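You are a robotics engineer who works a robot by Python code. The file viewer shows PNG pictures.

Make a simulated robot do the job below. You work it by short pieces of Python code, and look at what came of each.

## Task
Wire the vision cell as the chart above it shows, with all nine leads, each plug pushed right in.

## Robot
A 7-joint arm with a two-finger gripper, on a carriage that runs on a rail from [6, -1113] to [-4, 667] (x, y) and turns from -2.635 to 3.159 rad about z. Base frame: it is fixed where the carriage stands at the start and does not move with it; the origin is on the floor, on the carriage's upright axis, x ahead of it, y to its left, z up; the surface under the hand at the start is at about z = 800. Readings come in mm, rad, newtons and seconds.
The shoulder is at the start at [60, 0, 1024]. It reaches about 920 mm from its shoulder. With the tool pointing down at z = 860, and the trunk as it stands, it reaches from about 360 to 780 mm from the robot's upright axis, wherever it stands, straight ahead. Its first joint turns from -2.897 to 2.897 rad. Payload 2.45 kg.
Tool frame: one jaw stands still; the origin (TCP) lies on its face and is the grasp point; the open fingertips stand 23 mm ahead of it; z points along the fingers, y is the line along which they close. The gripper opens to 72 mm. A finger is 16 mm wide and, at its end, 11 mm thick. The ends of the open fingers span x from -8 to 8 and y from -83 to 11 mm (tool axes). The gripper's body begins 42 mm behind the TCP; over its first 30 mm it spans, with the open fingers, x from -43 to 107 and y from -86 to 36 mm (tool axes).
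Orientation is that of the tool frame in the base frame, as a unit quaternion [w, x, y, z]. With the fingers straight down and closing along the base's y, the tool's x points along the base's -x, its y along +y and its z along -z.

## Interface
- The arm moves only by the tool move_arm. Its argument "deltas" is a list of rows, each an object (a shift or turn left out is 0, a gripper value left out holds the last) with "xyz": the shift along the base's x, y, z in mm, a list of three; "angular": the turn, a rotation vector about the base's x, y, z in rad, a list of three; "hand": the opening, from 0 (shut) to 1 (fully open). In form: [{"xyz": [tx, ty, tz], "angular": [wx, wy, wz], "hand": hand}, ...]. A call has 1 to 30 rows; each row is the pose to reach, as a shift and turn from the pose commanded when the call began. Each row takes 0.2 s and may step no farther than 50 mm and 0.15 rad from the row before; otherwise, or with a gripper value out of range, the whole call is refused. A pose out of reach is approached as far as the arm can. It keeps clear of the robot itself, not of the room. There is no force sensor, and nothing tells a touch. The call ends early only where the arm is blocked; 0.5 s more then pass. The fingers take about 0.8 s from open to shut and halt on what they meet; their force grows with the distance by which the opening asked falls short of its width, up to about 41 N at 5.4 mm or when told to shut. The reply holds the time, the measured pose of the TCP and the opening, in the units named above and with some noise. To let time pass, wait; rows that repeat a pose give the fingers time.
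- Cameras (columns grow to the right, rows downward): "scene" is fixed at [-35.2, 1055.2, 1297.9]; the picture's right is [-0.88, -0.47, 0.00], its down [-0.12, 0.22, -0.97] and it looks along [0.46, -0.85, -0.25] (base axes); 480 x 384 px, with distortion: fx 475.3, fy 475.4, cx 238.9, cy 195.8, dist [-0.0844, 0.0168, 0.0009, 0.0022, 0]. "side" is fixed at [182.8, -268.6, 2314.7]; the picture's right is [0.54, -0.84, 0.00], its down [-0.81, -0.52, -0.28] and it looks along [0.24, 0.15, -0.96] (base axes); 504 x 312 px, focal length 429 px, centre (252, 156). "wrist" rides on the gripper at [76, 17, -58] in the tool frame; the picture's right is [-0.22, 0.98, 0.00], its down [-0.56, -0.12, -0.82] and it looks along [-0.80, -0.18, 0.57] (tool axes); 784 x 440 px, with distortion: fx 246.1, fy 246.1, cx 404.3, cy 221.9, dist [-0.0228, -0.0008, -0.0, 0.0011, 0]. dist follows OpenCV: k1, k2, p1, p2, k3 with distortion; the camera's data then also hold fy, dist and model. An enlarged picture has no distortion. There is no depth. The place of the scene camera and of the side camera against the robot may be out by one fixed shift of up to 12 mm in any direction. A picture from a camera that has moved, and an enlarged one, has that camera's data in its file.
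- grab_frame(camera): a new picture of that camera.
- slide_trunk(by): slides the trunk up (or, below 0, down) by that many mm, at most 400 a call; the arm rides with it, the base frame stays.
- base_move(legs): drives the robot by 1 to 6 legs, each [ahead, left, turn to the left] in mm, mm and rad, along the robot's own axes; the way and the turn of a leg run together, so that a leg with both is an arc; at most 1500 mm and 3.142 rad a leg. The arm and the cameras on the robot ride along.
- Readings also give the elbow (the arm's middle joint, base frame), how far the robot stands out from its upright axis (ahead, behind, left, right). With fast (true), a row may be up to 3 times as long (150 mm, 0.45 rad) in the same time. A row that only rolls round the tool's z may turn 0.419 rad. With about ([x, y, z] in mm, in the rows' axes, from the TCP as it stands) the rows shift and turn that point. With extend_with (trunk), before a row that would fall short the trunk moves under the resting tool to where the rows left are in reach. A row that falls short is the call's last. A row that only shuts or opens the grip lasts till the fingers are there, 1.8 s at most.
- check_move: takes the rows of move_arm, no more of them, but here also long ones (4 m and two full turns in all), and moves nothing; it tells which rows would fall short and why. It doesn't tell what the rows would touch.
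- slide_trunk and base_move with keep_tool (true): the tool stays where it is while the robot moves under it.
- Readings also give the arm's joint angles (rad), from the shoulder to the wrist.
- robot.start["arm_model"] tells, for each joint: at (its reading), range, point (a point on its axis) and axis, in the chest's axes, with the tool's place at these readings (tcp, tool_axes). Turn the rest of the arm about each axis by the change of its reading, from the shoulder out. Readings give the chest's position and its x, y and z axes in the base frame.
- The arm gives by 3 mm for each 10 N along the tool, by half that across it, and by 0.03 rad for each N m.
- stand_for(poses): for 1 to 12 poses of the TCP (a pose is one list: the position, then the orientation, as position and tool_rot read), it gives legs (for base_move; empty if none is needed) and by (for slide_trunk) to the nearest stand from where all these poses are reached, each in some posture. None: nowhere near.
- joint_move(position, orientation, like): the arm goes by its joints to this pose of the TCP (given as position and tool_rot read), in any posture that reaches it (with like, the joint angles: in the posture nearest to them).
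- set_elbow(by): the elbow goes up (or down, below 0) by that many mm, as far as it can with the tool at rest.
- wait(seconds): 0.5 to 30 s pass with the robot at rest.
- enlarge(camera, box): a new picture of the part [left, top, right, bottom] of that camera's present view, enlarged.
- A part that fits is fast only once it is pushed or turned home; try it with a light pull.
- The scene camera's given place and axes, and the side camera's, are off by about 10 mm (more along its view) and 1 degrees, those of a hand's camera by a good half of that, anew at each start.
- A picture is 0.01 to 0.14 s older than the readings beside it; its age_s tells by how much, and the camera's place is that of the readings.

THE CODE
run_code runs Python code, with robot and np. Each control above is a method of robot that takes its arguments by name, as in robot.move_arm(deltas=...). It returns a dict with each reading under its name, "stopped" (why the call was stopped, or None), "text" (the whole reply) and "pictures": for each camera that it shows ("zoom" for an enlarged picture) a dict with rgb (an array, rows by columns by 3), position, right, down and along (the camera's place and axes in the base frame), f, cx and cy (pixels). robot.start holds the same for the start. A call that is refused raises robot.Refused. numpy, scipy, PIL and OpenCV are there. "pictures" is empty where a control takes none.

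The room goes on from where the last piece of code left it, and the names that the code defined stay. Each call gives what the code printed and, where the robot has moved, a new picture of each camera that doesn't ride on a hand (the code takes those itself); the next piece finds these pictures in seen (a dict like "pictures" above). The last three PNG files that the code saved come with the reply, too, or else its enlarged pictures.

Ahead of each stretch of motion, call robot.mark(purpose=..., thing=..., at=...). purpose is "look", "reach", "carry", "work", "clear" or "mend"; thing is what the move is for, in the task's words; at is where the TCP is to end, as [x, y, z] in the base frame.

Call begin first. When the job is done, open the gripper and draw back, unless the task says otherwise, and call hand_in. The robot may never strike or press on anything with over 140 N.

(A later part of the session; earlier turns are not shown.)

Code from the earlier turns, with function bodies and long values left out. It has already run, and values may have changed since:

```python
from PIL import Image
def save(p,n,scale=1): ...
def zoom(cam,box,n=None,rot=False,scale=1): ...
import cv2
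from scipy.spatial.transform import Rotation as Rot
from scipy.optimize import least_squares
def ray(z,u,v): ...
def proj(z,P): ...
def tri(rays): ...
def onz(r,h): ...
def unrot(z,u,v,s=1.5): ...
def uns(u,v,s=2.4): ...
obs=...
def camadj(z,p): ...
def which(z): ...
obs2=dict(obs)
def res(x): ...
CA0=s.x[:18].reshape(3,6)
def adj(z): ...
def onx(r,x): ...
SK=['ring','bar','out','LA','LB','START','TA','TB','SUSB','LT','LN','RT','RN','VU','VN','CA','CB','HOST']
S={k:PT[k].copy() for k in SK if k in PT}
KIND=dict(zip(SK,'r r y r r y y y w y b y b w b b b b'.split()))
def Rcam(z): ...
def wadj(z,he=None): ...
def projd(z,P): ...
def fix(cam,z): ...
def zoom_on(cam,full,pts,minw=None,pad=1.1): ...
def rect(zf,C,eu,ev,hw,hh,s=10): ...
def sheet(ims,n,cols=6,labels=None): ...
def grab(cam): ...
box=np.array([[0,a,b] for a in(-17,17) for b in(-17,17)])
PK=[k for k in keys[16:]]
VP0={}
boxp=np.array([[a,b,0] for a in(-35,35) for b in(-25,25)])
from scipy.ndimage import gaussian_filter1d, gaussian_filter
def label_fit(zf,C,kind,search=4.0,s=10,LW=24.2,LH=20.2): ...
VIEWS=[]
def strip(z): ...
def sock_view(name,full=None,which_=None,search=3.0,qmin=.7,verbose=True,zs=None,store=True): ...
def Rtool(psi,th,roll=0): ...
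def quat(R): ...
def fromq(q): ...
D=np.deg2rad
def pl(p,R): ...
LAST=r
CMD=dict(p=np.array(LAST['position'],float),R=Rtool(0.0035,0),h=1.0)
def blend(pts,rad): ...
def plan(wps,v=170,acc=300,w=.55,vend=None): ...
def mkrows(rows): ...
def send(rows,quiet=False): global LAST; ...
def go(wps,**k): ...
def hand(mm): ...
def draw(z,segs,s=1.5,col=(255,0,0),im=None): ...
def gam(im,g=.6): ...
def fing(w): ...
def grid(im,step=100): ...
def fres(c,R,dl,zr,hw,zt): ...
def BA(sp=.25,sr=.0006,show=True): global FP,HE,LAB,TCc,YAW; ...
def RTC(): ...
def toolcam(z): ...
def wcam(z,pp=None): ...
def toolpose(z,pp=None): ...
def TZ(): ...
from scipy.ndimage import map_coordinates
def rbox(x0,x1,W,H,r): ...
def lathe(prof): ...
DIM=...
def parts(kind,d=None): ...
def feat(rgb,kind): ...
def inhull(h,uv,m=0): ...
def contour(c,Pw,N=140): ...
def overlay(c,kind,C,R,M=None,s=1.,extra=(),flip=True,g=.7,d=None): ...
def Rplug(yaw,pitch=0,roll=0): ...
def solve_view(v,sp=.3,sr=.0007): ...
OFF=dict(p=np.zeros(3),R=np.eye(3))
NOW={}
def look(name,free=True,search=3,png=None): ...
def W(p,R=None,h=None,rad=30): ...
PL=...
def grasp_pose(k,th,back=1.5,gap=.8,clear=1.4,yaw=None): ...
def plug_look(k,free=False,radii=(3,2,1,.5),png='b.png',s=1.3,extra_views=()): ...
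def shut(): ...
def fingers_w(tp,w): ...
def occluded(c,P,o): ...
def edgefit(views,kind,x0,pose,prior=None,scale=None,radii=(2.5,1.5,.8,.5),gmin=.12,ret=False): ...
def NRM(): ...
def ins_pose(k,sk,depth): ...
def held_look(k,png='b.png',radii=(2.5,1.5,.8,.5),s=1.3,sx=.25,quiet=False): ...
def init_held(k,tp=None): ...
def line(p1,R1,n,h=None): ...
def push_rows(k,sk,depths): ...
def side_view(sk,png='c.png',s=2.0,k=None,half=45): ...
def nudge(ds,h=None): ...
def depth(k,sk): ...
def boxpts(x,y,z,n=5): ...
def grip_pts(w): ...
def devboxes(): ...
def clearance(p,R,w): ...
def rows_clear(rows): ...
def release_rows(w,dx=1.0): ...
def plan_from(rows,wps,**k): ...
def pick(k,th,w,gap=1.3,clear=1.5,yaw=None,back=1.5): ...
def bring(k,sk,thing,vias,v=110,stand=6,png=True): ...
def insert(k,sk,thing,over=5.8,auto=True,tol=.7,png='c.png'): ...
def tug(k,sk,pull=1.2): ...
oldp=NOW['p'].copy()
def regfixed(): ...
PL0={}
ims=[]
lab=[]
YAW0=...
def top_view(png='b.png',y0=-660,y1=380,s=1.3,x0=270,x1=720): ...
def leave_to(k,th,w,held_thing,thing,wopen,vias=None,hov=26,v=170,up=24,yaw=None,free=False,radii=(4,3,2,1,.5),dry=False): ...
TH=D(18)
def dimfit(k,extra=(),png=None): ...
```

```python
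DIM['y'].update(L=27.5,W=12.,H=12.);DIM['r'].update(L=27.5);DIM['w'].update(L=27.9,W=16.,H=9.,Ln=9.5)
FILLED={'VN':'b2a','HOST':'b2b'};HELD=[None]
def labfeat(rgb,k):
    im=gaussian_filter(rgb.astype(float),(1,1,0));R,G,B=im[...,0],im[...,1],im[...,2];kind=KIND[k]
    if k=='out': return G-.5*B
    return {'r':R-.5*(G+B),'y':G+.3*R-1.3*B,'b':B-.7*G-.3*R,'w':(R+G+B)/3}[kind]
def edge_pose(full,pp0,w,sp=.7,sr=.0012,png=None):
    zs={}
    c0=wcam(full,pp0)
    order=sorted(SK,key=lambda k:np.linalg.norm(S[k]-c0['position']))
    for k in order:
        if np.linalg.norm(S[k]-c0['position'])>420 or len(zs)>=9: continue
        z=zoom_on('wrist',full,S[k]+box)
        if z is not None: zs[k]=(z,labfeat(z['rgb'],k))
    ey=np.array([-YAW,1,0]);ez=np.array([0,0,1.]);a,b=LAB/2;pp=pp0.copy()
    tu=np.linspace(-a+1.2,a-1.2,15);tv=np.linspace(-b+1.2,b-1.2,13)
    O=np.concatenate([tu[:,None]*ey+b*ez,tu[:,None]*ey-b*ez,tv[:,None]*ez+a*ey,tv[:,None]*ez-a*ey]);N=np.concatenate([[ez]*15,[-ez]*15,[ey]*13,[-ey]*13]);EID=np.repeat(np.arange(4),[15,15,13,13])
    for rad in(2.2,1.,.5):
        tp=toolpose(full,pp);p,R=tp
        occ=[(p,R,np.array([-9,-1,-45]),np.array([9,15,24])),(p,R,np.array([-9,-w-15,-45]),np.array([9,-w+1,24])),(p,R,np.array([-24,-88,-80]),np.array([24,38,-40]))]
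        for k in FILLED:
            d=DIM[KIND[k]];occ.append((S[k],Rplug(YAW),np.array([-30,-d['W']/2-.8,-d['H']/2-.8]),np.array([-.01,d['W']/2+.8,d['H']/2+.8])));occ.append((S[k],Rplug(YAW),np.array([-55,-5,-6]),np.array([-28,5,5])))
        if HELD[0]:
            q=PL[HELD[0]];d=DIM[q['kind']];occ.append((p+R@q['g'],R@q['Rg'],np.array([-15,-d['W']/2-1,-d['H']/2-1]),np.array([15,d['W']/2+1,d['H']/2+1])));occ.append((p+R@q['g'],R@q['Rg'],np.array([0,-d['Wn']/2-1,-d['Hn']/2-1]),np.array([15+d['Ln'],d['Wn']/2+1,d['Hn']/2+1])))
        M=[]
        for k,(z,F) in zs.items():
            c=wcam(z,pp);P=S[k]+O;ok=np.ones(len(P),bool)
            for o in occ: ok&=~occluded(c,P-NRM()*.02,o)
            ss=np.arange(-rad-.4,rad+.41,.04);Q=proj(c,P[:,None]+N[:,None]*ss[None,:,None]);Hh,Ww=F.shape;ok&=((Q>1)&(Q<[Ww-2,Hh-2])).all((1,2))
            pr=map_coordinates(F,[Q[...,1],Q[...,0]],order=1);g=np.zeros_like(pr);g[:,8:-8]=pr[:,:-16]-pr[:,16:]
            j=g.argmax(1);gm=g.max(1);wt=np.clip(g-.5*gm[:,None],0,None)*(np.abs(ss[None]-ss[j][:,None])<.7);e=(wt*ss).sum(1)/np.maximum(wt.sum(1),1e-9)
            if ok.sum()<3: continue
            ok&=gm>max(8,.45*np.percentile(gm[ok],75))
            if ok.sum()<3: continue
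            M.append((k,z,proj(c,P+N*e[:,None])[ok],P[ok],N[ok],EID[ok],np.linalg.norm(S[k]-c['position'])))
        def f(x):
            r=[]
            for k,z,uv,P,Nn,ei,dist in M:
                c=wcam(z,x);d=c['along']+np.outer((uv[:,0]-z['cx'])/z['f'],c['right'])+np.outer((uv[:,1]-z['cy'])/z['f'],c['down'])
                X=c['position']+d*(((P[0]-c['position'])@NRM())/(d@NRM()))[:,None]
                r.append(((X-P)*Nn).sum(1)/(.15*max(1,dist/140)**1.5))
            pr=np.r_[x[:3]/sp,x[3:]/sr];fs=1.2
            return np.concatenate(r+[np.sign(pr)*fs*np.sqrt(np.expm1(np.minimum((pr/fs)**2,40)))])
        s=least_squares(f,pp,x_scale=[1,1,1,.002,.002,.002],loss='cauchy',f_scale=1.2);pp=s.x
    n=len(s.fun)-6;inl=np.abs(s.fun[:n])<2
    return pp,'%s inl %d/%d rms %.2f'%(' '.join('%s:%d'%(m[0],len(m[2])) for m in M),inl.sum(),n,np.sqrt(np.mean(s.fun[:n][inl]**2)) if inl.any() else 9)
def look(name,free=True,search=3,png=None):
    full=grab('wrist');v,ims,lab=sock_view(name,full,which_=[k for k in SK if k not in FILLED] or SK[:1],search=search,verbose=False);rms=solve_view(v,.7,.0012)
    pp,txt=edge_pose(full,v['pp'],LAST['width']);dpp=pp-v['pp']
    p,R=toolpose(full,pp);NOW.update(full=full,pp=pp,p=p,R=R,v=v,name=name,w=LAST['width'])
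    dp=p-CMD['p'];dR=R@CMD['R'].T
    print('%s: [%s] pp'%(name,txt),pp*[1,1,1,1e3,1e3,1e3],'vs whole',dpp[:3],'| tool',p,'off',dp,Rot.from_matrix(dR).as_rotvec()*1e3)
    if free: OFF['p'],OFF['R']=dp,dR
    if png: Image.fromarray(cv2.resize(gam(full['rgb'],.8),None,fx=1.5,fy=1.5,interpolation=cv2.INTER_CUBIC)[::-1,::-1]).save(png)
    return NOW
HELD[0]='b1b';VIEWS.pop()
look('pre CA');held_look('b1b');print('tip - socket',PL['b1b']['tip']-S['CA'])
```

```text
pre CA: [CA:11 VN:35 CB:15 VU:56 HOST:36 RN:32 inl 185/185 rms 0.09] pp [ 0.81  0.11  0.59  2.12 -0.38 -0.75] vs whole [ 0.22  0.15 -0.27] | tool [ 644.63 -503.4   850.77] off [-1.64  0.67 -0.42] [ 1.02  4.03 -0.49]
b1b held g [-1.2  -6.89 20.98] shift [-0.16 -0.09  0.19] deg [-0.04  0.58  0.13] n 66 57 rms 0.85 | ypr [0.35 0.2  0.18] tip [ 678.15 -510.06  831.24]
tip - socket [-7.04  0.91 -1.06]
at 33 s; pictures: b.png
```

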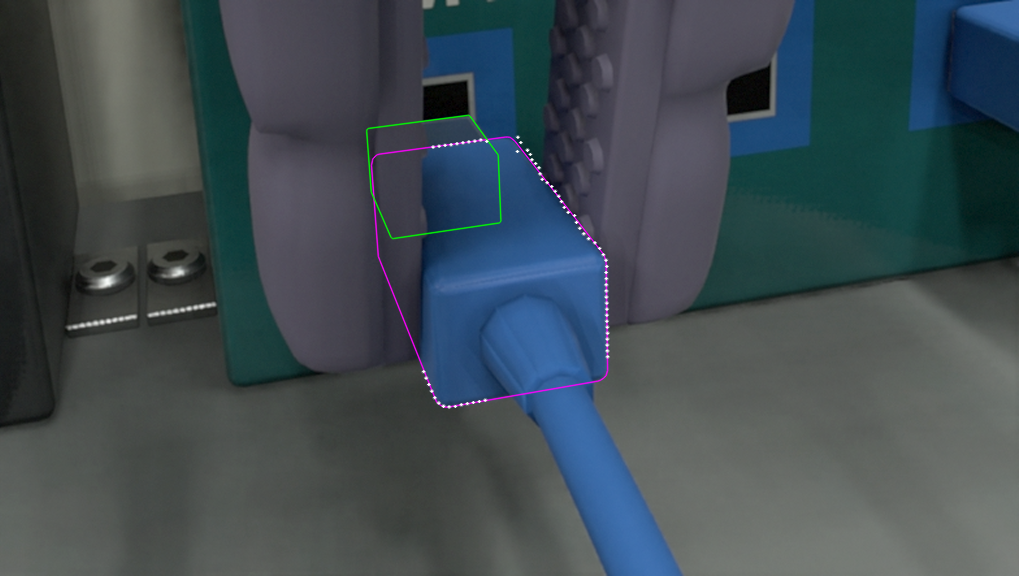

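```python
insert('b1b','CA','blue plug into NETWORK HUB: CAM A')
top_view('b.png',y0=-660,y1=-100,s=2)
```

```text
t 34.8 cmd [ 671.43 -504.78  852.35] err [-6.33  1.58 -0.55] mrad [-0.94 12.39 -4.6 ] w 13.6 stopped None
in CA: [CA:5 VN:35 CB:29 VU:52 HOST:36 inl 157/157 rms 0.10] pp [ 0.54 -0.69 -0.6   1.06  0.25 -0.8 ] vs whole [ 0.07  0.06 -0.14] | tool [ 663.82 -504.3   852.14] off [-7.61  0.48 -0.21] [ 0.28 11.95 -3.43]
depth 12.05 lat -0.17 up -0.50 give [-5.97 -0.19  0.21]
t 35.4 cmd [ 664.26 -504.82  852.35] err [ 0.54  1.62 -0.85] mrad [-3.51  2.2  -0.94] w 13.6 stopped None
pull CA: [CA:5 VN:35 CB:29 VU:52 HOST:35 inl 156/156 rms 0.15] pp [-1.23  0.45  0.33  0.31  0.56 -1.87] vs whole [-0.62 -0.08  0.24] | tool [ 663.62 -504.38  851.89] off [-0.64  0.44 -0.45] [-0.63  1.75 -0.96]
depth 12.08 lat -0.18 up -0.40 give [ 1.   -0.23 -0.03]
HOLDS 0.02
at 35 s; pictures: scene, side, c.png, b.png
```

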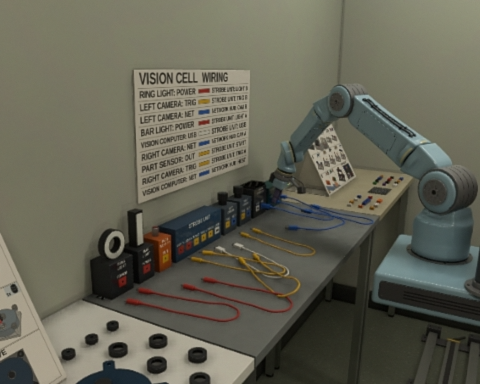

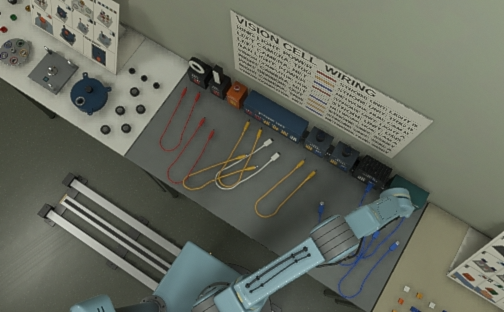

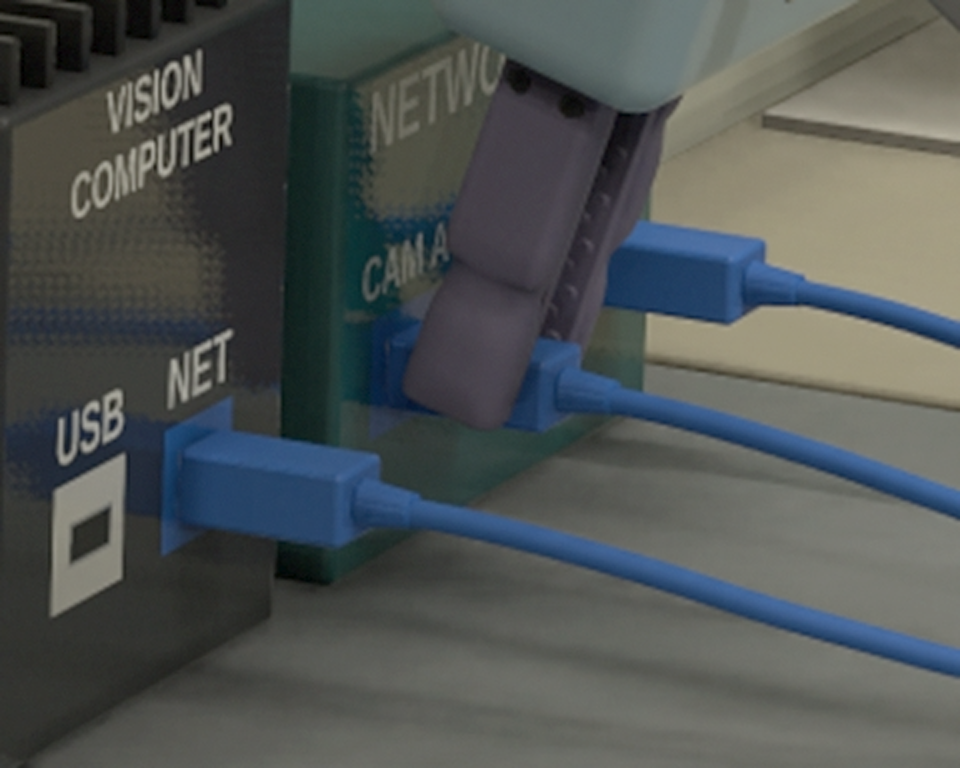

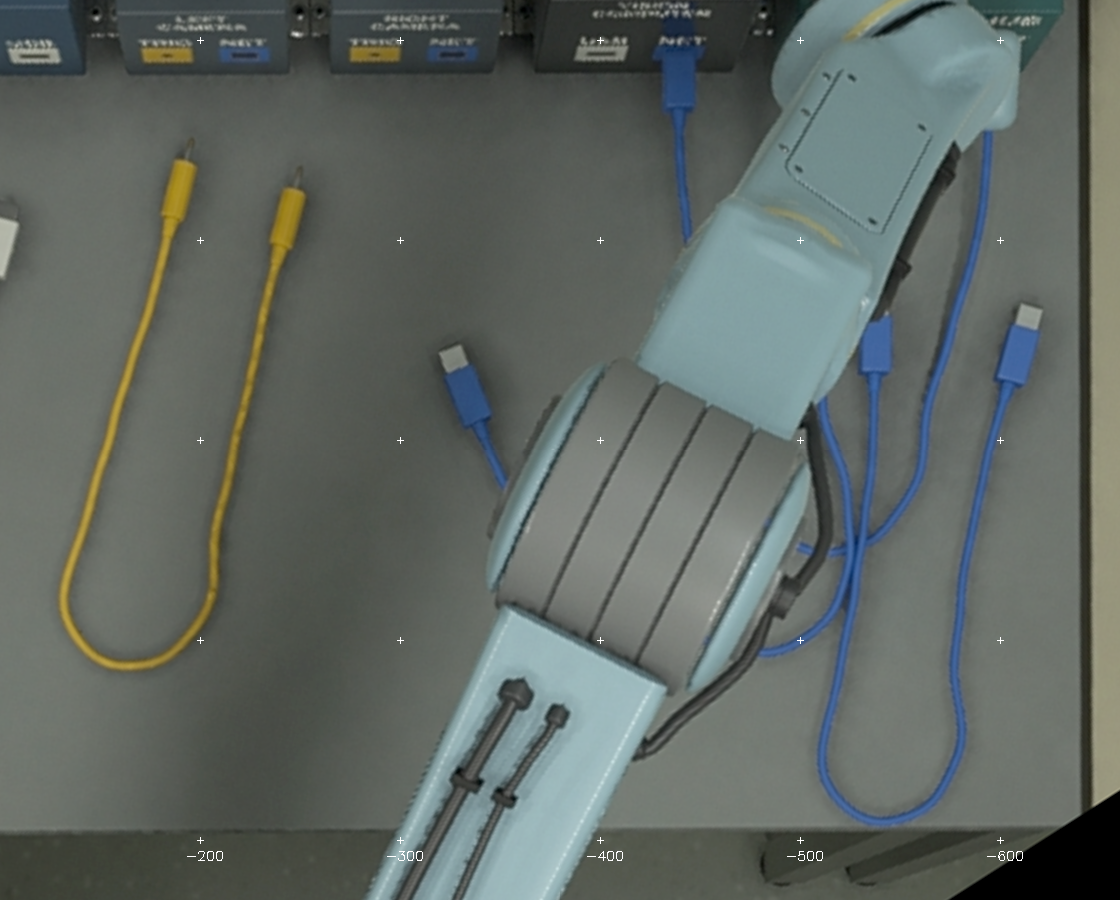

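```python
def side_fit(k,C=None,yaw=None,cams=('side',),radii=(5,4,3,2,1.5),png=None):
    q=PL[k];kind=q['kind'];d=DIM[kind]
    C0=q['C'].copy() if C is None else np.array([C[0],C[1],TZ()+d['H']/2]);y0=q['yaw'] if yaw is None else D(yaw);vs=[]
    for cam in cams:
        z=zoom_on(cam,grab(cam),C0+boxp);vs.append((adj(z),[]))
    def pose(x): return np.array([x[0],x[1],TZ()+d['H']/2]),Rplug(x[2]),d
    x,info=edgefit(vs,kind,[C0[0],C0[1],y0],pose,scale=[1,1,.05],radii=radii,gmin=.06)
    C,R,_=pose(x);print('side fit',k,C,'yaw %.1f'%np.rad2deg(x[2]),'moved',C-q['C'],info['n'],info['inl'],'%.2f'%info['rms']);q.update(C=C,yaw=x[2],pitch=0,roll=0)
    im=overlay(vs[0][0],kind,C,R,None,2,flip=False)
    if png: Image.fromarray(im).save(png)
def done(k,sk): FILLED[sk]=k;HELD[0]=None
_pick=pick
def pick(k,*a,**kw):
    _pick(k,*a,**kw);HELD[0]=k
side_fit('b1a');done('b1b','CA')
leave_to('b1a',TH,24,'blue plug in NETWORK HUB: CAM A','other plug of the blue lead, for RIGHT CAMERA: NET',21)
```

```text
side fit b1a [ 520.97 -334.17  806.3 ] yaw 22.3 moved [-0.33 -0.12  0.  ] 124 124 0.84
14 clear [ 6.97 64.5 ]
t 38.9 cmd [ 508.53 -331.16  852.46] err [-2.73  1.76  0.64] mrad [-2.63 -2.1   0.34] w 23.5 stopped None
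hover b1a: [RN:56 VN:35 LN:56 CA:35 LT:56 CB:34 SUSB:56 inl 328/328 rms 0.09] pp [ 0.69  0.53 -0.74  2.51  0.46 -0.78] vs whole [ 0.09 -0.18 -0.04] | tool [ 505.95 -330.76  853.5 ] off [-2.58  0.4   1.03] [-1.61 -2.87  2.45]
b1a C [ 522.14 -333.12  806.34] moved [1.17 1.05 0.04] ypr [22.02 -0.37  0.37] n 115 115 rms 0.40
at 39 s; pictures: scene, side, a.png, b.png
```

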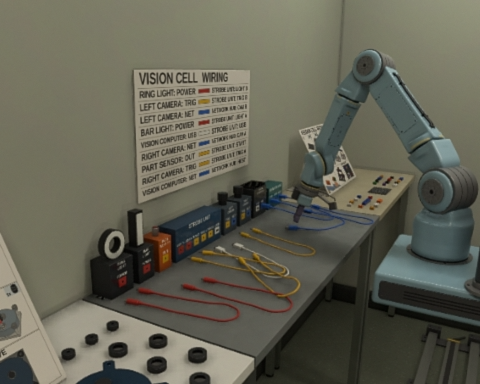

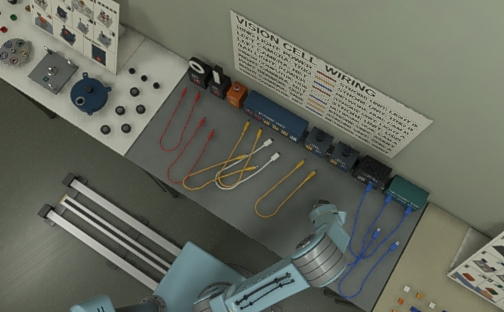

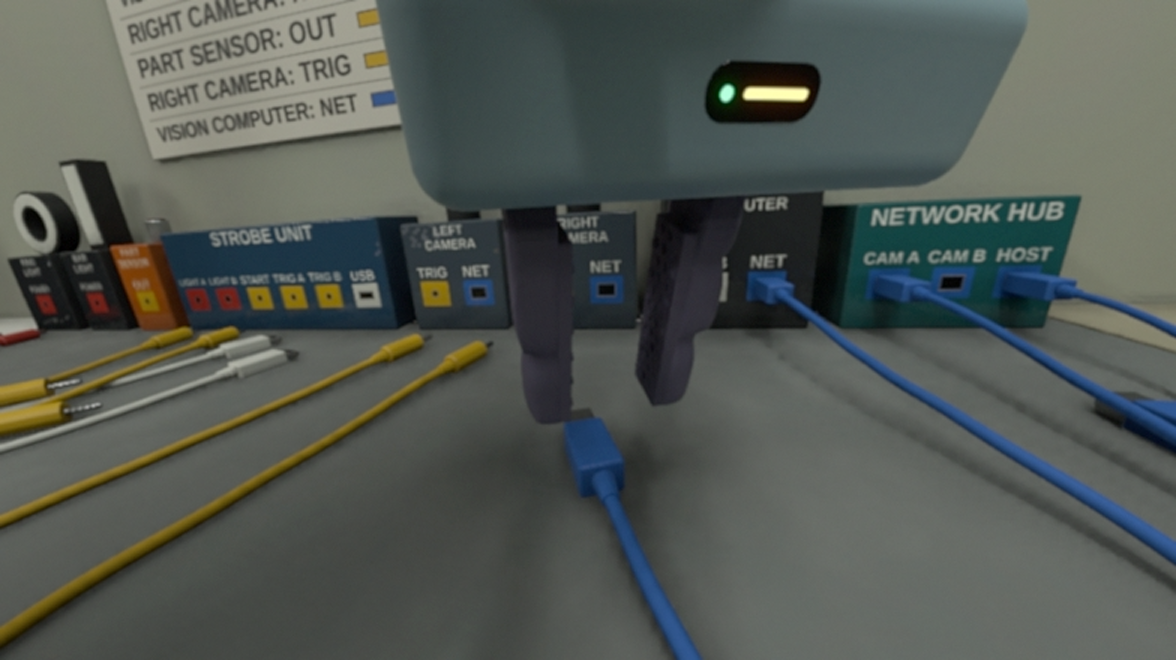

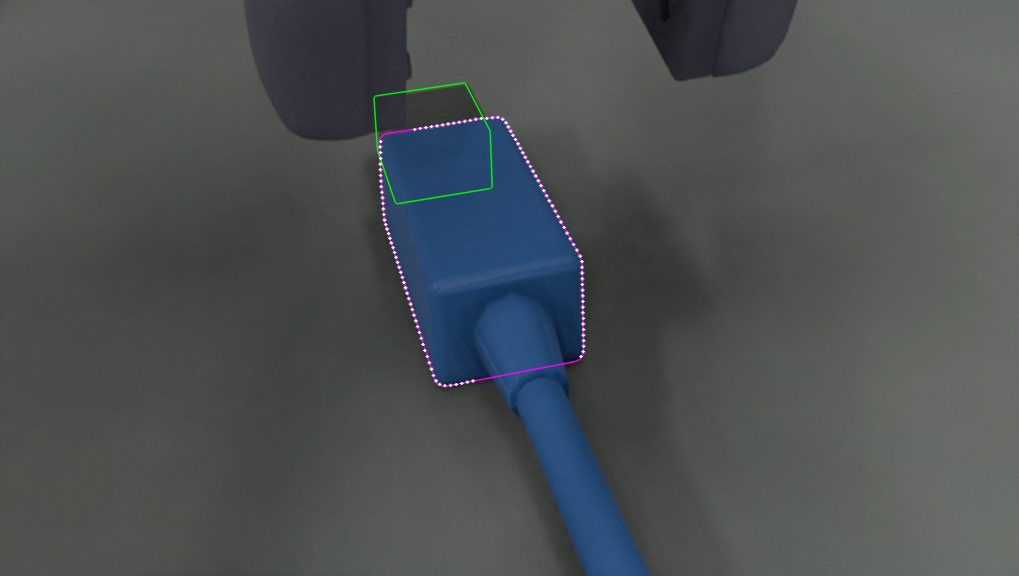

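```python
def ins_clear(k,sk,th):
    q=PL[k];sv=dict(q);q.update(C=S[sk]-NRM()*DIM[q['kind']]['L']/2,yaw=YAW);q['C'][2]=TZ()+DIM[q['kind']]['H']/2
    p,R=grasp_pose(k,th,gap=-.7);p=p+[0,0,S[sk][2]-q['C'][2]];q.update(sv);return clearance(p,R,13)[0]
for sk in SK:
    kk={'b':'b1a','w':'wa','y':'y3a','r':'r2a'}[KIND[sk]];print(sk,[round(ins_clear(kk,sk,D(t)),1) for t in(15,18,21,25)])
th=D(22)
pick('b1a',th,24)
bring('b1a','RN','blue lead to RIGHT CAMERA: NET',lambda p,R:[(CMD['p']+[8,3,26],None,None,25)],v=140)
```

```text
ring [np.float64(2.6), np.float64(6.7), np.float64(7.1), np.float64(7.4)]
bar [np.float64(4.6), np.float64(7.0), np.float64(7.1), np.float64(7.4)]
out [np.float64(4.7), np.float64(7.0), np.float64(7.1), np.float64(7.5)]
LA [np.float64(6.9), np.float64(7.0), np.float64(7.1), np.float64(7.4)]
LB [np.float64(6.9), np.float64(7.0), np.float64(7.1), np.float64(7.4)]
START [np.float64(6.9), np.float64(7.0), np.float64(7.1), np.float64(7.4)]
TA [np.float64(6.9), np.float64(7.0), np.float64(7.1), np.float64(7.4)]
TB [np.float64(6.9), np.float64(7.0), np.float64(7.1), np.float64(7.4)]
SUSB [np.float64(7.5), np.float64(7.7), np.float64(7.9), np.float64(8.3)]
LT [np.float64(6.6), np.float64(7.0), np.float64(7.1), np.float64(7.4)]
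LN [np.float64(6.8), np.float64(7.2), np.float64(7.3), np.float64(7.6)]
RT [np.float64(6.7), np.float64(7.0), np.float64(7.1), np.float64(7.4)]
RN [np.float64(-0.3), np.float64(-0.3), np.float64(1.0), np.float64(6.5)]
VU [np.float64(-6.8), np.float64(-2.6), np.float64(1.6), np.float64(7.3)]
VN [np.float64(-7.2), np.float64(-3.1), np.float64(1.0), np.float64(6.5)]
CA [np.float64(7.1), np.float64(7.2), np.float64(7.3), np.float64(7.6)]
CB [np.float64(7.1), np.float64(7.2), np.float64(7.3), np.float64(7.6)]
HOST [np.float64(7.1), np.float64(7.2), np.float64(7.3), np.float64(7.6)]
clear [133.62  31.8 ]
t 40.9 cmd [ 512.64 -328.97  825.09] err [-1.34  2.37  2.31] mrad [0.31 2.26 4.07] w 13.6 stopped None
grip b1a: [RN:28 VU:40 VN:35 LN:56 LT:56 CA:37 CB:29 SUSB:56 inl 337/337 rms 0.08] pp [-0.79  0.01 -0.38  1.33  0.33 -0.64] vs whole [-0.03 -0.03  0.01] | tool [ 511.21 -328.18  826.43] off [-1.42  0.79  1.34] [-1.63  0.7   4.03]
g0 [-0.21 -6.8  21.71] tips over table 1.8
10 clear [17.96 34.85]
t 43.2 cmd [ 646.49 -318.03  851.29] err [-0.69  2.03 -0.19] mrad [-4.73 -2.33  3.17] w 13.6 stopped None
pre RN: [RT:56 RN:10 LN:56 VU:56 LT:56 VN:34 CA:33 CB:26 HOST:27 inl 354/354 rms 0.09] pp [-0.08 -1.12 -0.15 -0.26  0.22 -1.76] vs whole [-0.01  0.09  0.02] | tool [ 644.83 -316.82  852.1 ] off [-1.66  1.22  0.81] [-4.92  0.74  2.36]
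b1a held g [-0.04 -6.87 21.35] shift [-0.3  -0.07  0.27] deg [-0.14 -0.13  0.15] n 67 63 rms 0.88 | ypr [ 0.13 -0.33 -0.04] tip [ 678.83 -323.65  832.18]
tip - socket [-5.45  0.59 -0.11]
at 43 s; pictures: scene, side, a.png, b.png
```

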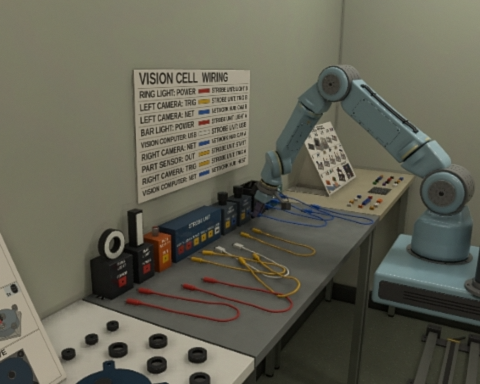

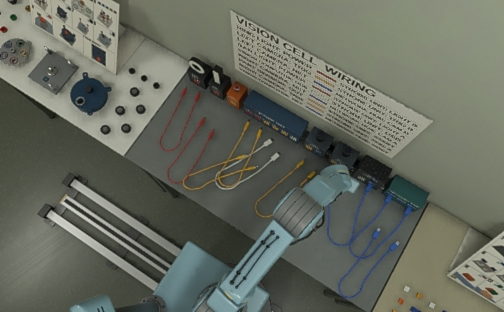

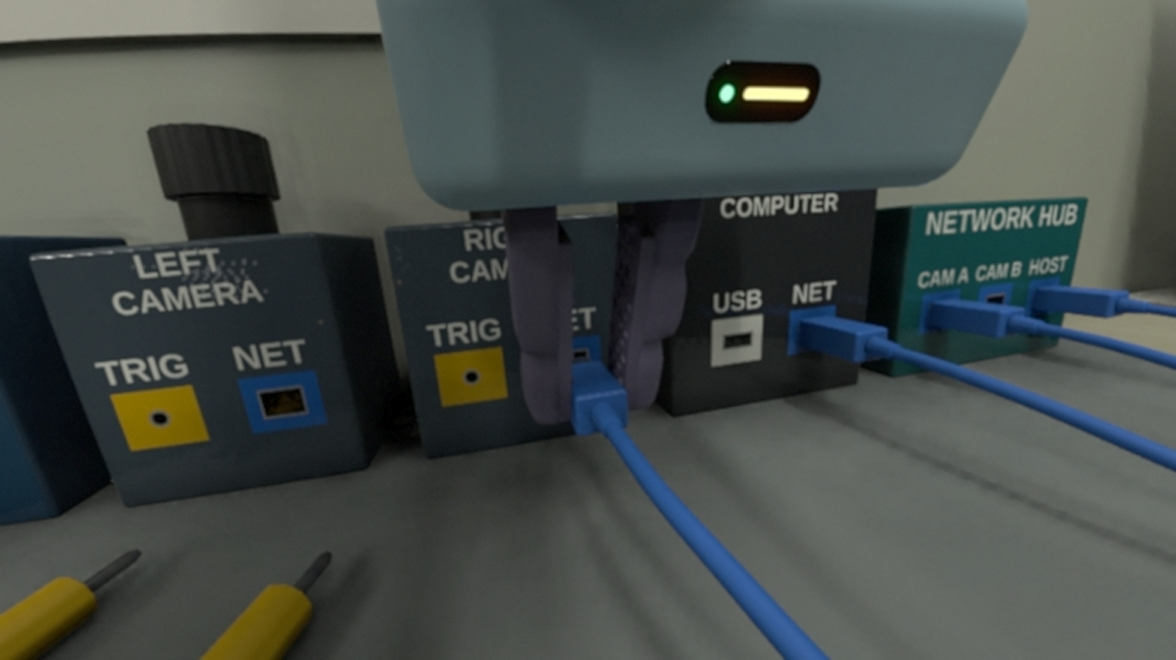

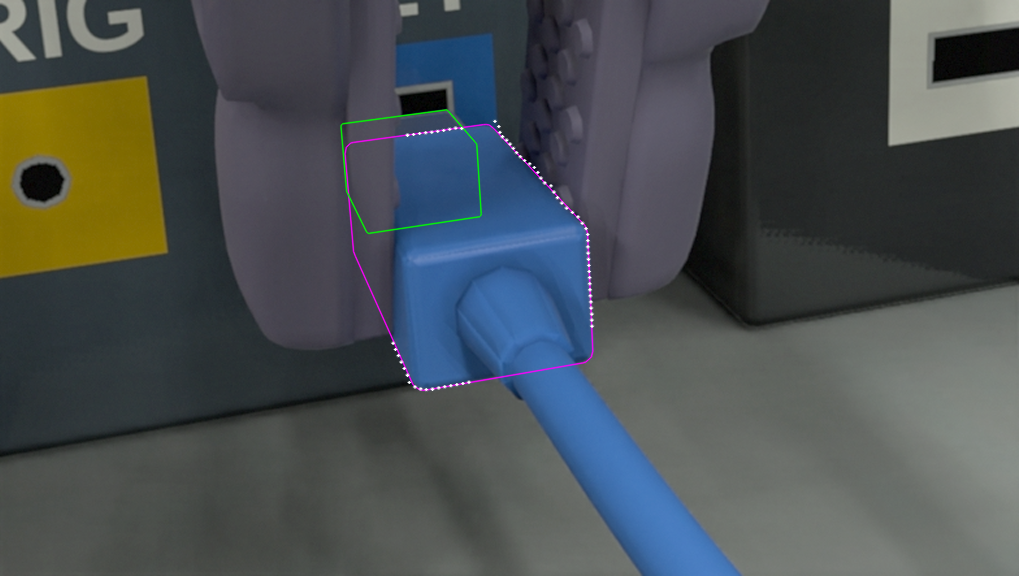

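```python
print(clearance(*ins_pose('b1a','RN',12.2),13.6))
insert('b1a','RN','blue plug into RIGHT CAMERA: NET')
top_view('b.png',y0=-660,y1=100,s=1.7)
```

```text
(np.float64(1.0914012875226313), np.float64(57.07400152575258))
t 45.2 cmd [ 669.86 -318.64  851.21] err [-6.96  2.34  0.29] mrad [ 0.9  11.76 -0.15] w 13.6 stopped None
in RN: [RT:56 RN:5 LN:56 VU:56 LT:56 VN:34 CA:33 CB:26 HOST:27 inl 349/349 rms 0.09] pp [ 0.56  0.    1.23 -0.65 -0.58  0.21] vs whole [ 0.   -0.01 -0.01] | tool [ 662.42 -317.5   852.39] off [-7.44  1.14  1.18] [ 0.71 11.89 -0.86]
depth 12.32 lat 0.08 up -0.26 give [-5.78 -0.08  0.37]
t 45.9 cmd [ 662.88 -318.67  851.21] err [-0.28  2.27 -0.11] mrad [-1.42 -2.37  1.4 ] w 13.6 stopped None
pull RN: [RT:56 RN:5 LN:56 VU:56 LT:56 VN:34 CA:33 CB:26 HOST:26 inl 348/348 rms 0.09] pp [-0.57 -0.99  0.13 -1.71  0.46 -0.43] vs whole [0.02 0.01 0.05] | tool [ 662.16 -317.56  852.05] off [-0.72  1.11  0.84] [-1.22 -0.63  2.27]
depth 12.34 lat 0.09 up -0.16 give [ 0.94 -0.1   0.03]
HOLDS 0.01
at 46 s; pictures: scene, side, c.png, b.png
```

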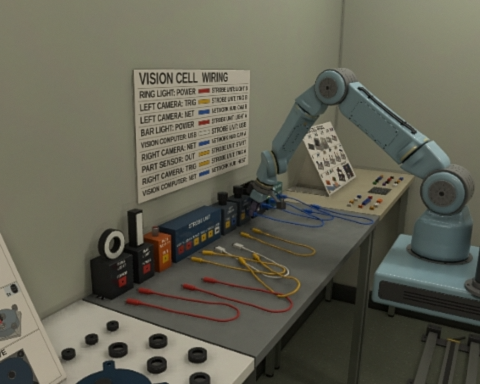

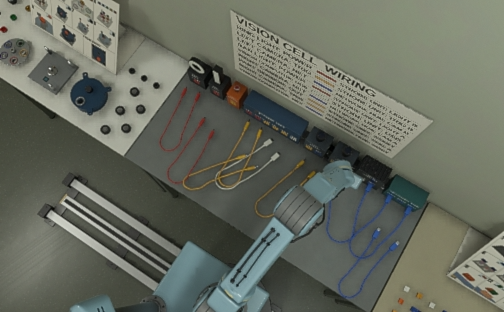

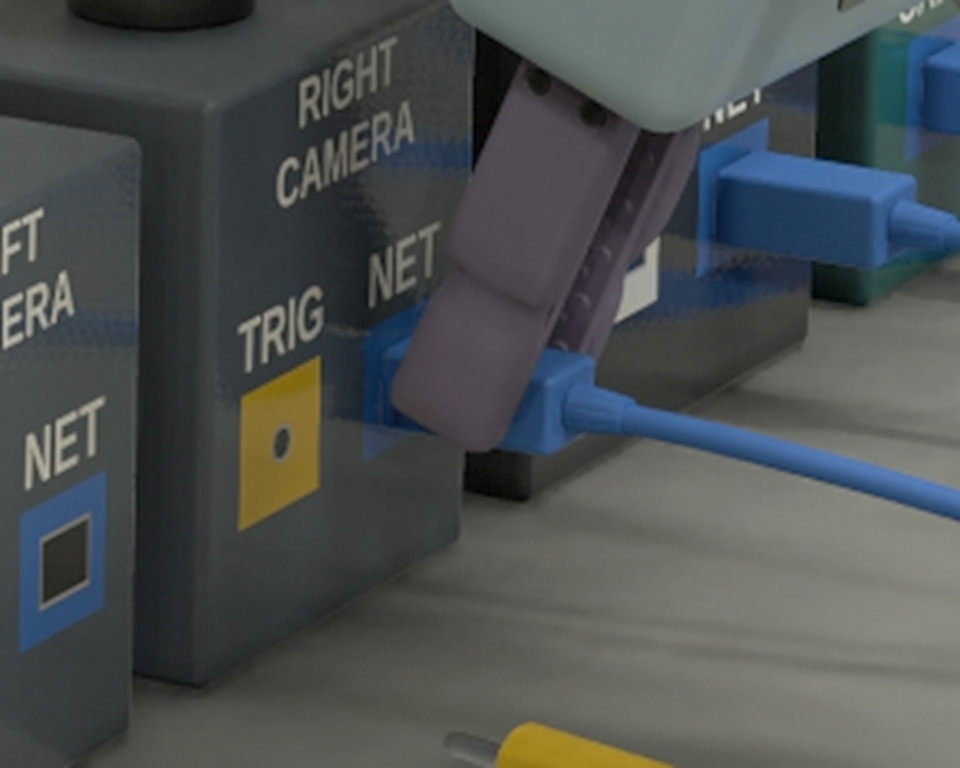

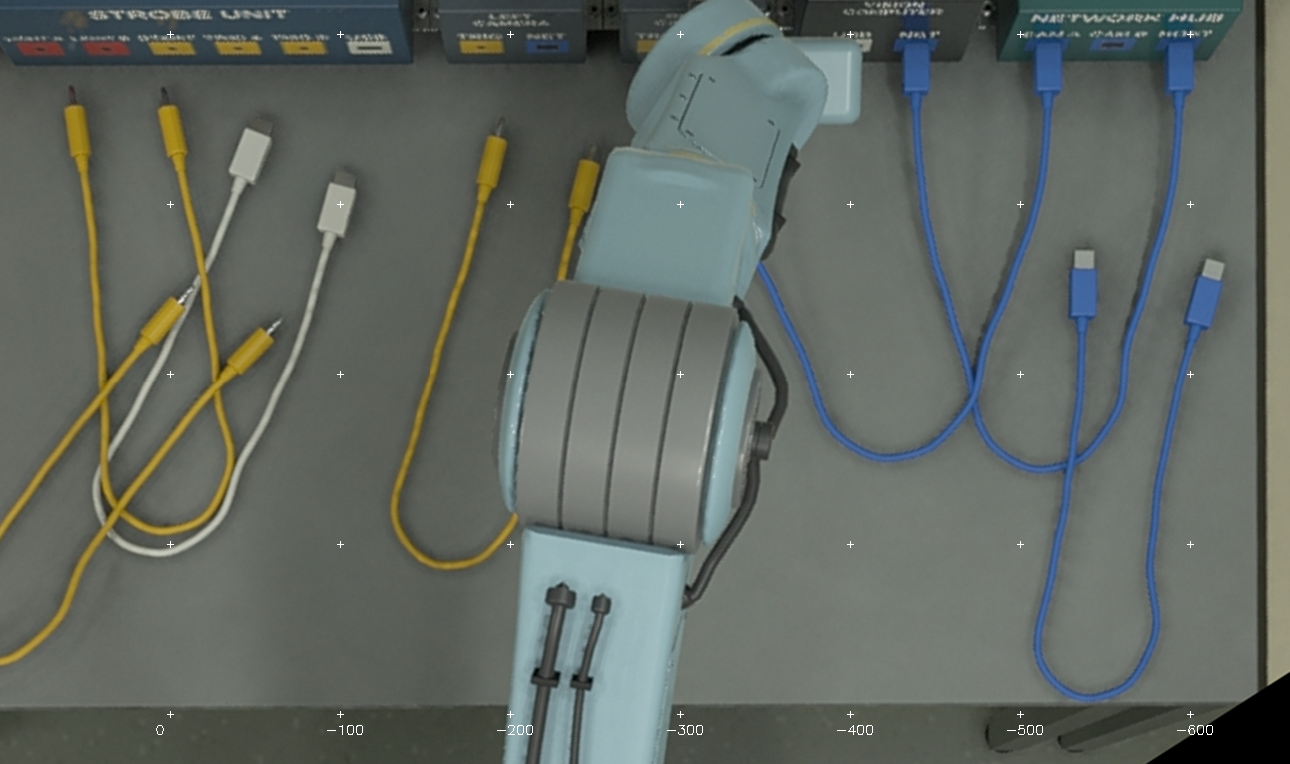

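```python
side_fit('y1b');side_fit('y1a');done('b1a','RN')
TH=D(16)
leave_to('y1b',TH,21,'blue plug in RIGHT CAMERA: NET','yellow lead for STROBE UNIT: START',21,v=200,vias=lambda p,R:[W([638,-250,885],None,None,30)])
```

```text
side fit y1b [641.99  -2.08 806.3 ] yaw 12.2 moved [-1.66 -1.56  0.5 ] 122 122 0.35
side fit y1a [641.96  53.69 806.3 ] yaw 8.3 moved [-1.48 -1.66  0.5 ] 122 122 0.37
16 clear [ 1.26 57.07]
t 49.6 cmd [631.88   1.62 851.2 ] err [-0.98  1.58 -0.2 ] mrad [-8.19  1.26 -0.73] w 20.9 stopped None
hover y1b: [START:34 LB:33 TA:13 LA:56 TB:56 SUSB:56 out:56 LT:56 bar:56 inl 416/416 rms 0.16] pp [ 1.17  0.21 -0.6  -0.16 -0.02 -1.96] vs whole [-0.    0.03 -0.02] | tool [631.22   2.91 851.41] off [-0.66  1.29  0.2 ] [-5.86  0.35  0.38]
y1b C [642.54  -1.21 806.56] moved [0.56 0.87 0.26] ypr [13.04 -0.95 -0.3 ] n 109 107 rms 0.58
at 50 s; pictures: scene, side, a.png, b.png
```

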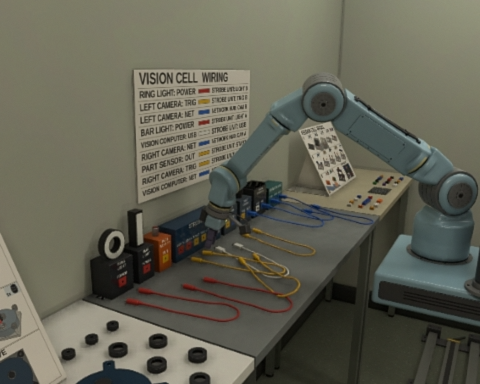

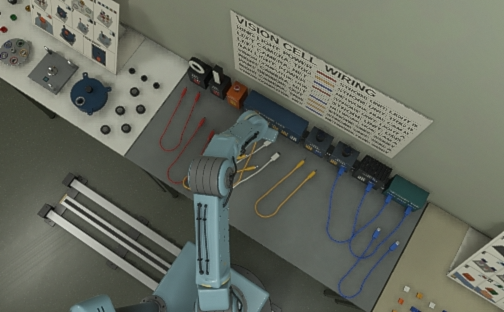

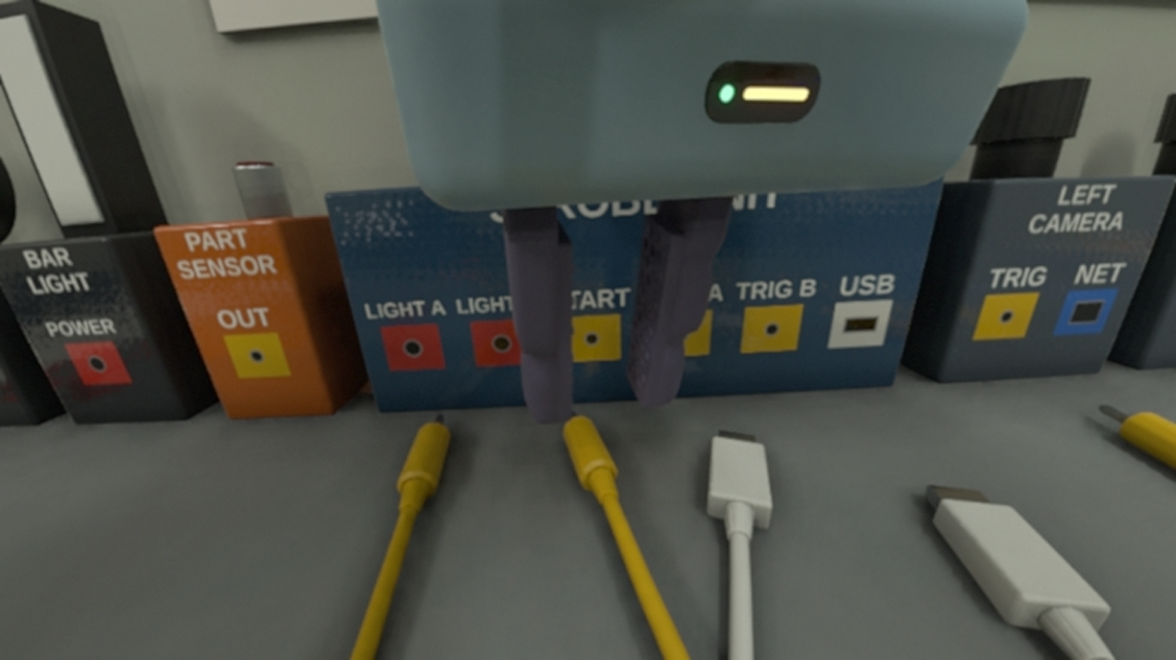

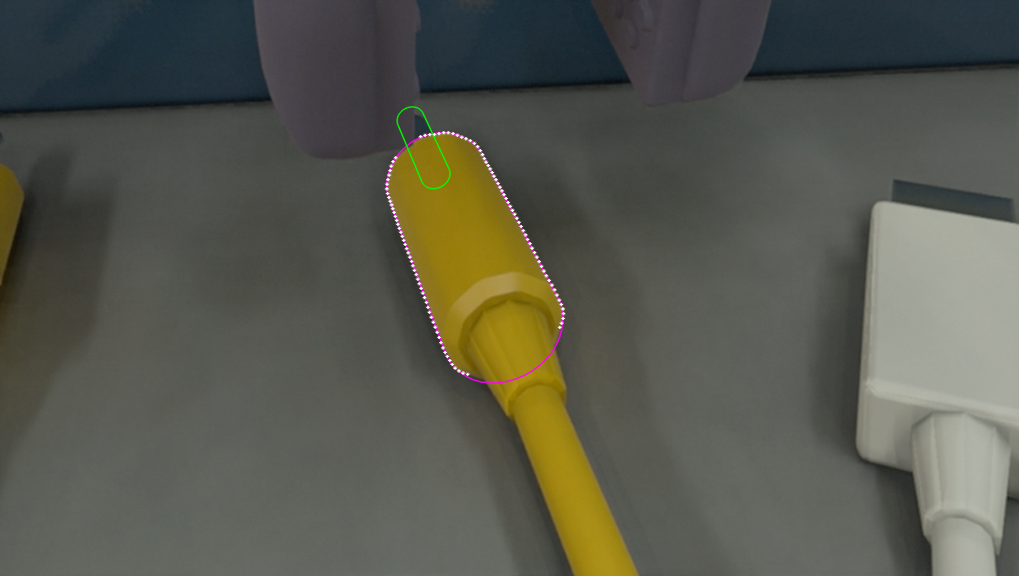

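```python
def parts(kind,d=None):
    d=d or DIM[kind];L,W,H,r=d['L'],d['W'],d['H'],d['r']
    if kind in 'bw': body=rbox(-L/2,L/2,W,H,r);nose=rbox(L/2,L/2+d['Ln'],d['Wn'],d['Hn'],.3)
    else:
        r2=d.get('rf',.5)
        body=lathe([(-L/2,W/2-r),(-L/2+r,W/2),(L/2-r2,W/2),(L/2,W/2-r2)]);nose=lathe([(L/2,d['Wn']/2),(L/2+d['Ln']-1.2,d['Wn']/2),(L/2+d['Ln'],d['Wn']/2-.8)])
    rel=lathe([(-L/2,4.6),(-L/2-12,3.6),(-L/2-24,4.)])
    return body,nose,rel
def dimfit2(k,png=None):
    q=PL[k];kind=q['kind'];d0=DIM[kind]
    pts=q['C']+np.array([[a,b,c] for a in(-26,34) for b in(-14,14) for c in(-8,9)])@Rplug(q['yaw']).T
    z=zoom_on('wrist',NOW['full'],pts);vs=[(wcam(z,NOW['pp']),fingers_w((NOW['p'],NOW['R']),NOW['w'])),(wcam(VP0[k],VIEWS[0]['pp']),[])]
    def pose(x):
        H=x[5] if kind in'bw' else x[4]
        return np.array([x[0],x[1],TZ()+H/2+x[6]]),Rplug(x[2],x[7]),dict(d0,L=x[3],W=x[4],H=H,r=x[8],rf=x[9])
    x,info=edgefit(vs,kind,[*q['C'][:2],q['yaw'],28,d0['W'],d0['H'],0,0,1.2,.6],pose,scale=[1,1,.05,1,1,1,1,.05,1,1],prior=lambda x:[x[6]/.1,x[7]/.002,(x[5]-d0['H'])/5,(x[8]-1.2)/.5,(x[9]-.6)/.5,(x[3]-28)/.2],radii=(2,1.5,1,.6),gmin=.06)
    print(k,x,np.rad2deg(x[[2,7]]),info['n'],info['inl'],'%.2f'%info['rms'])
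    C,R,d=pose(x);return overlay(vs[0][0],kind,C,R,info['M'][0],d=d)
sheet([dimfit2(k) for k in('y1b','y1a','wa','wb')],'c.png',2)
```

```text
y1b [642.18  -1.23   0.23  27.95  12.02  12.     0.46  -0.01   1.49   0.98] [12.94 -0.42] 225 221 1.01
y1a [642.09  54.45   0.15  28.01  11.99  12.     0.1   -0.     1.12   0.6 ] [ 8.38 -0.04] 233 229 0.75
wa [628.56 -46.66  -0.38  28.01  15.91   8.76   0.4   -0.     1.27   0.6 ] [-21.95  -0.06] 242 242 0.59
wb [596.93 -97.6   -0.27  28.09  16.13   9.     0.15  -0.     1.48   0.6 ] [-15.49  -0.03] 242 242 0.54
at 50 s; pictures: c.png
```

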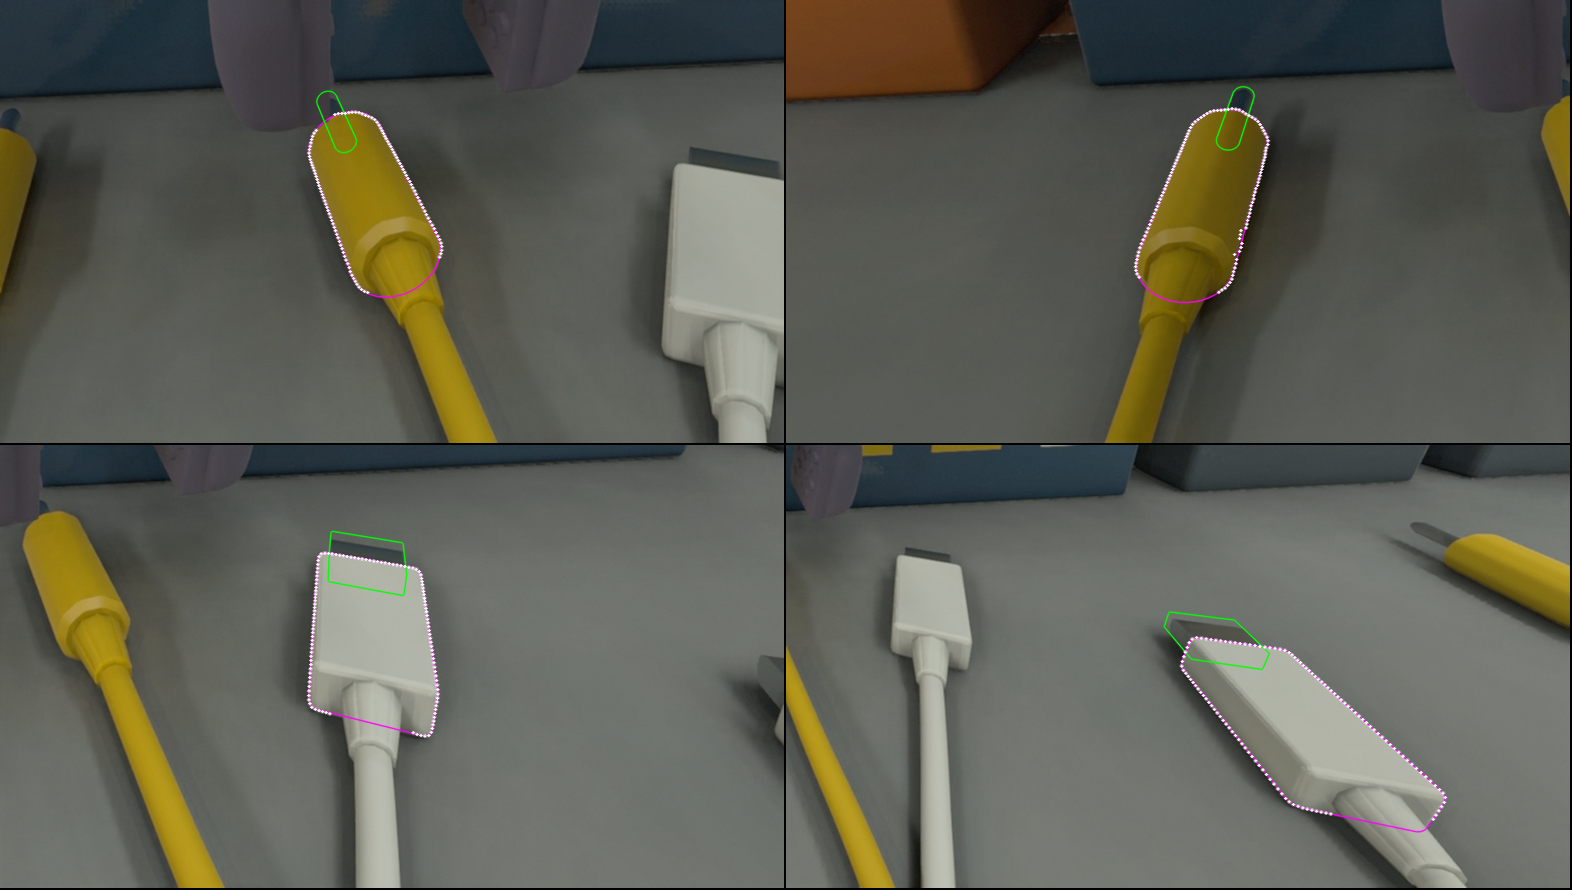

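```python
for kk in 'yr': DIM[kk].update(L=28.,W=12.,H=12.,r=1.3,rf=.6)
DIM['w'].update(L=28.,W=16.,H=9.,r=1.3,Ln=9.)
plug_look('y1b',free=True,png=None);plug_look('y1a',png=None);plug_look('wa',png=None);plug_look('wb',png=None)
plug_look('y1b',png=None)
pick('y1b',TH,21,clear=1.2)
held_look('y1b',png='c.png')
bring('y1b','START','yellow lead to STROBE UNIT: START',lambda p,R:[(CMD['p']+[-1,-1,22],None,None,14)],v=70,stand=5)
side_view('START','c.png',2.,half=15);
```

```text
y1b C [641.7   -1.25 807.07] moved [-0.84 -0.03  0.52] ypr [12.65 -2.25  0.  ] n 109 109 rms 0.51
y1a C [641.82  54.37 806.48] moved [-0.14  0.69  0.19] ypr [8.27 0.16 0.05] n 116 106 rms 0.71
wa C [628.83 -46.82 804.74] moved [ 0.22 -0.11 -0.47] ypr [-22.04  -0.18  -0.29] n 120 120 rms 0.32
wb C [596.92 -97.61 804.91] moved [ 0.12  0.15 -0.35] ypr [-15.67  -0.23   0.15] n 118 118 rms 0.24
y1b C [642.31  -1.29 806.52] moved [ 0.61 -0.05 -0.55] ypr [13.02 -1.06 -0.33] n 109 109 rms 0.66
clear [ 9.23 41.63]
t 51.4 cmd [634.47   2.95 825.61] err [-0.37  0.65  1.79] mrad [-0.23  5.55  2.83] w 10.4 stopped None
grip y1b: [START:6 LB:33 TA:31 LA:56 TB:56 SUSB:56 out:56 LT:56 bar:56 inl 406/406 rms 0.16] pp [ 0.52  0.23 -1.18 -0.22  0.35 -1.22] vs whole [-0.    0.04 -0.01] | tool [633.08   2.7  826.92] off [-1.39 -0.25  1.32] [-0.06  4.57  1.35]
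g0 [-2.22 -5.2  21.79] tips over table 2.3
y1b held g [-1.83 -5.24 21.19] shift [-0.54 -0.04  0.47] deg [ 0.1  -1.13 -0.  ] n 62 50 rms 1.16 | ypr [13.19 -2.19  0.38] tip [668.83   5.81 805.94]
6 clear [ 9.38 44.98]
t 53.1 cmd [642.1   -1.81 851.67] err [0.5  0.51 0.33] mrad [-6.8   1.86  3.32] w 10.4 stopped None
pre START: [LB:56 START:8 LA:56 TA:16 TB:56 out:56 SUSB:56 LT:56 LN:56 inl 416/416 rms 0.17] pp [ 0.4  -0.22 -0.71 -0.79  0.11 -1.11] vs whole [ 0.    0.   -0.01] | tool [641.42  -2.3  852.09] off [-0.68 -0.5   0.42] [-5.47  0.32  4.7 ]
y1b held g [-1.97 -5.38 21.48] shift [-0.32 -0.18  0.23] deg [ 0.02 -0.67 -0.  ] n 52 48 rms 1.16 | ypr [0.44 0.46 0.02] tip [677.98  -7.4  832.5 ]
tip - socket [-4.78 -1.82  0.2 ]
at 53 s; pictures: scene, side, a.png, b.png, c.png
```

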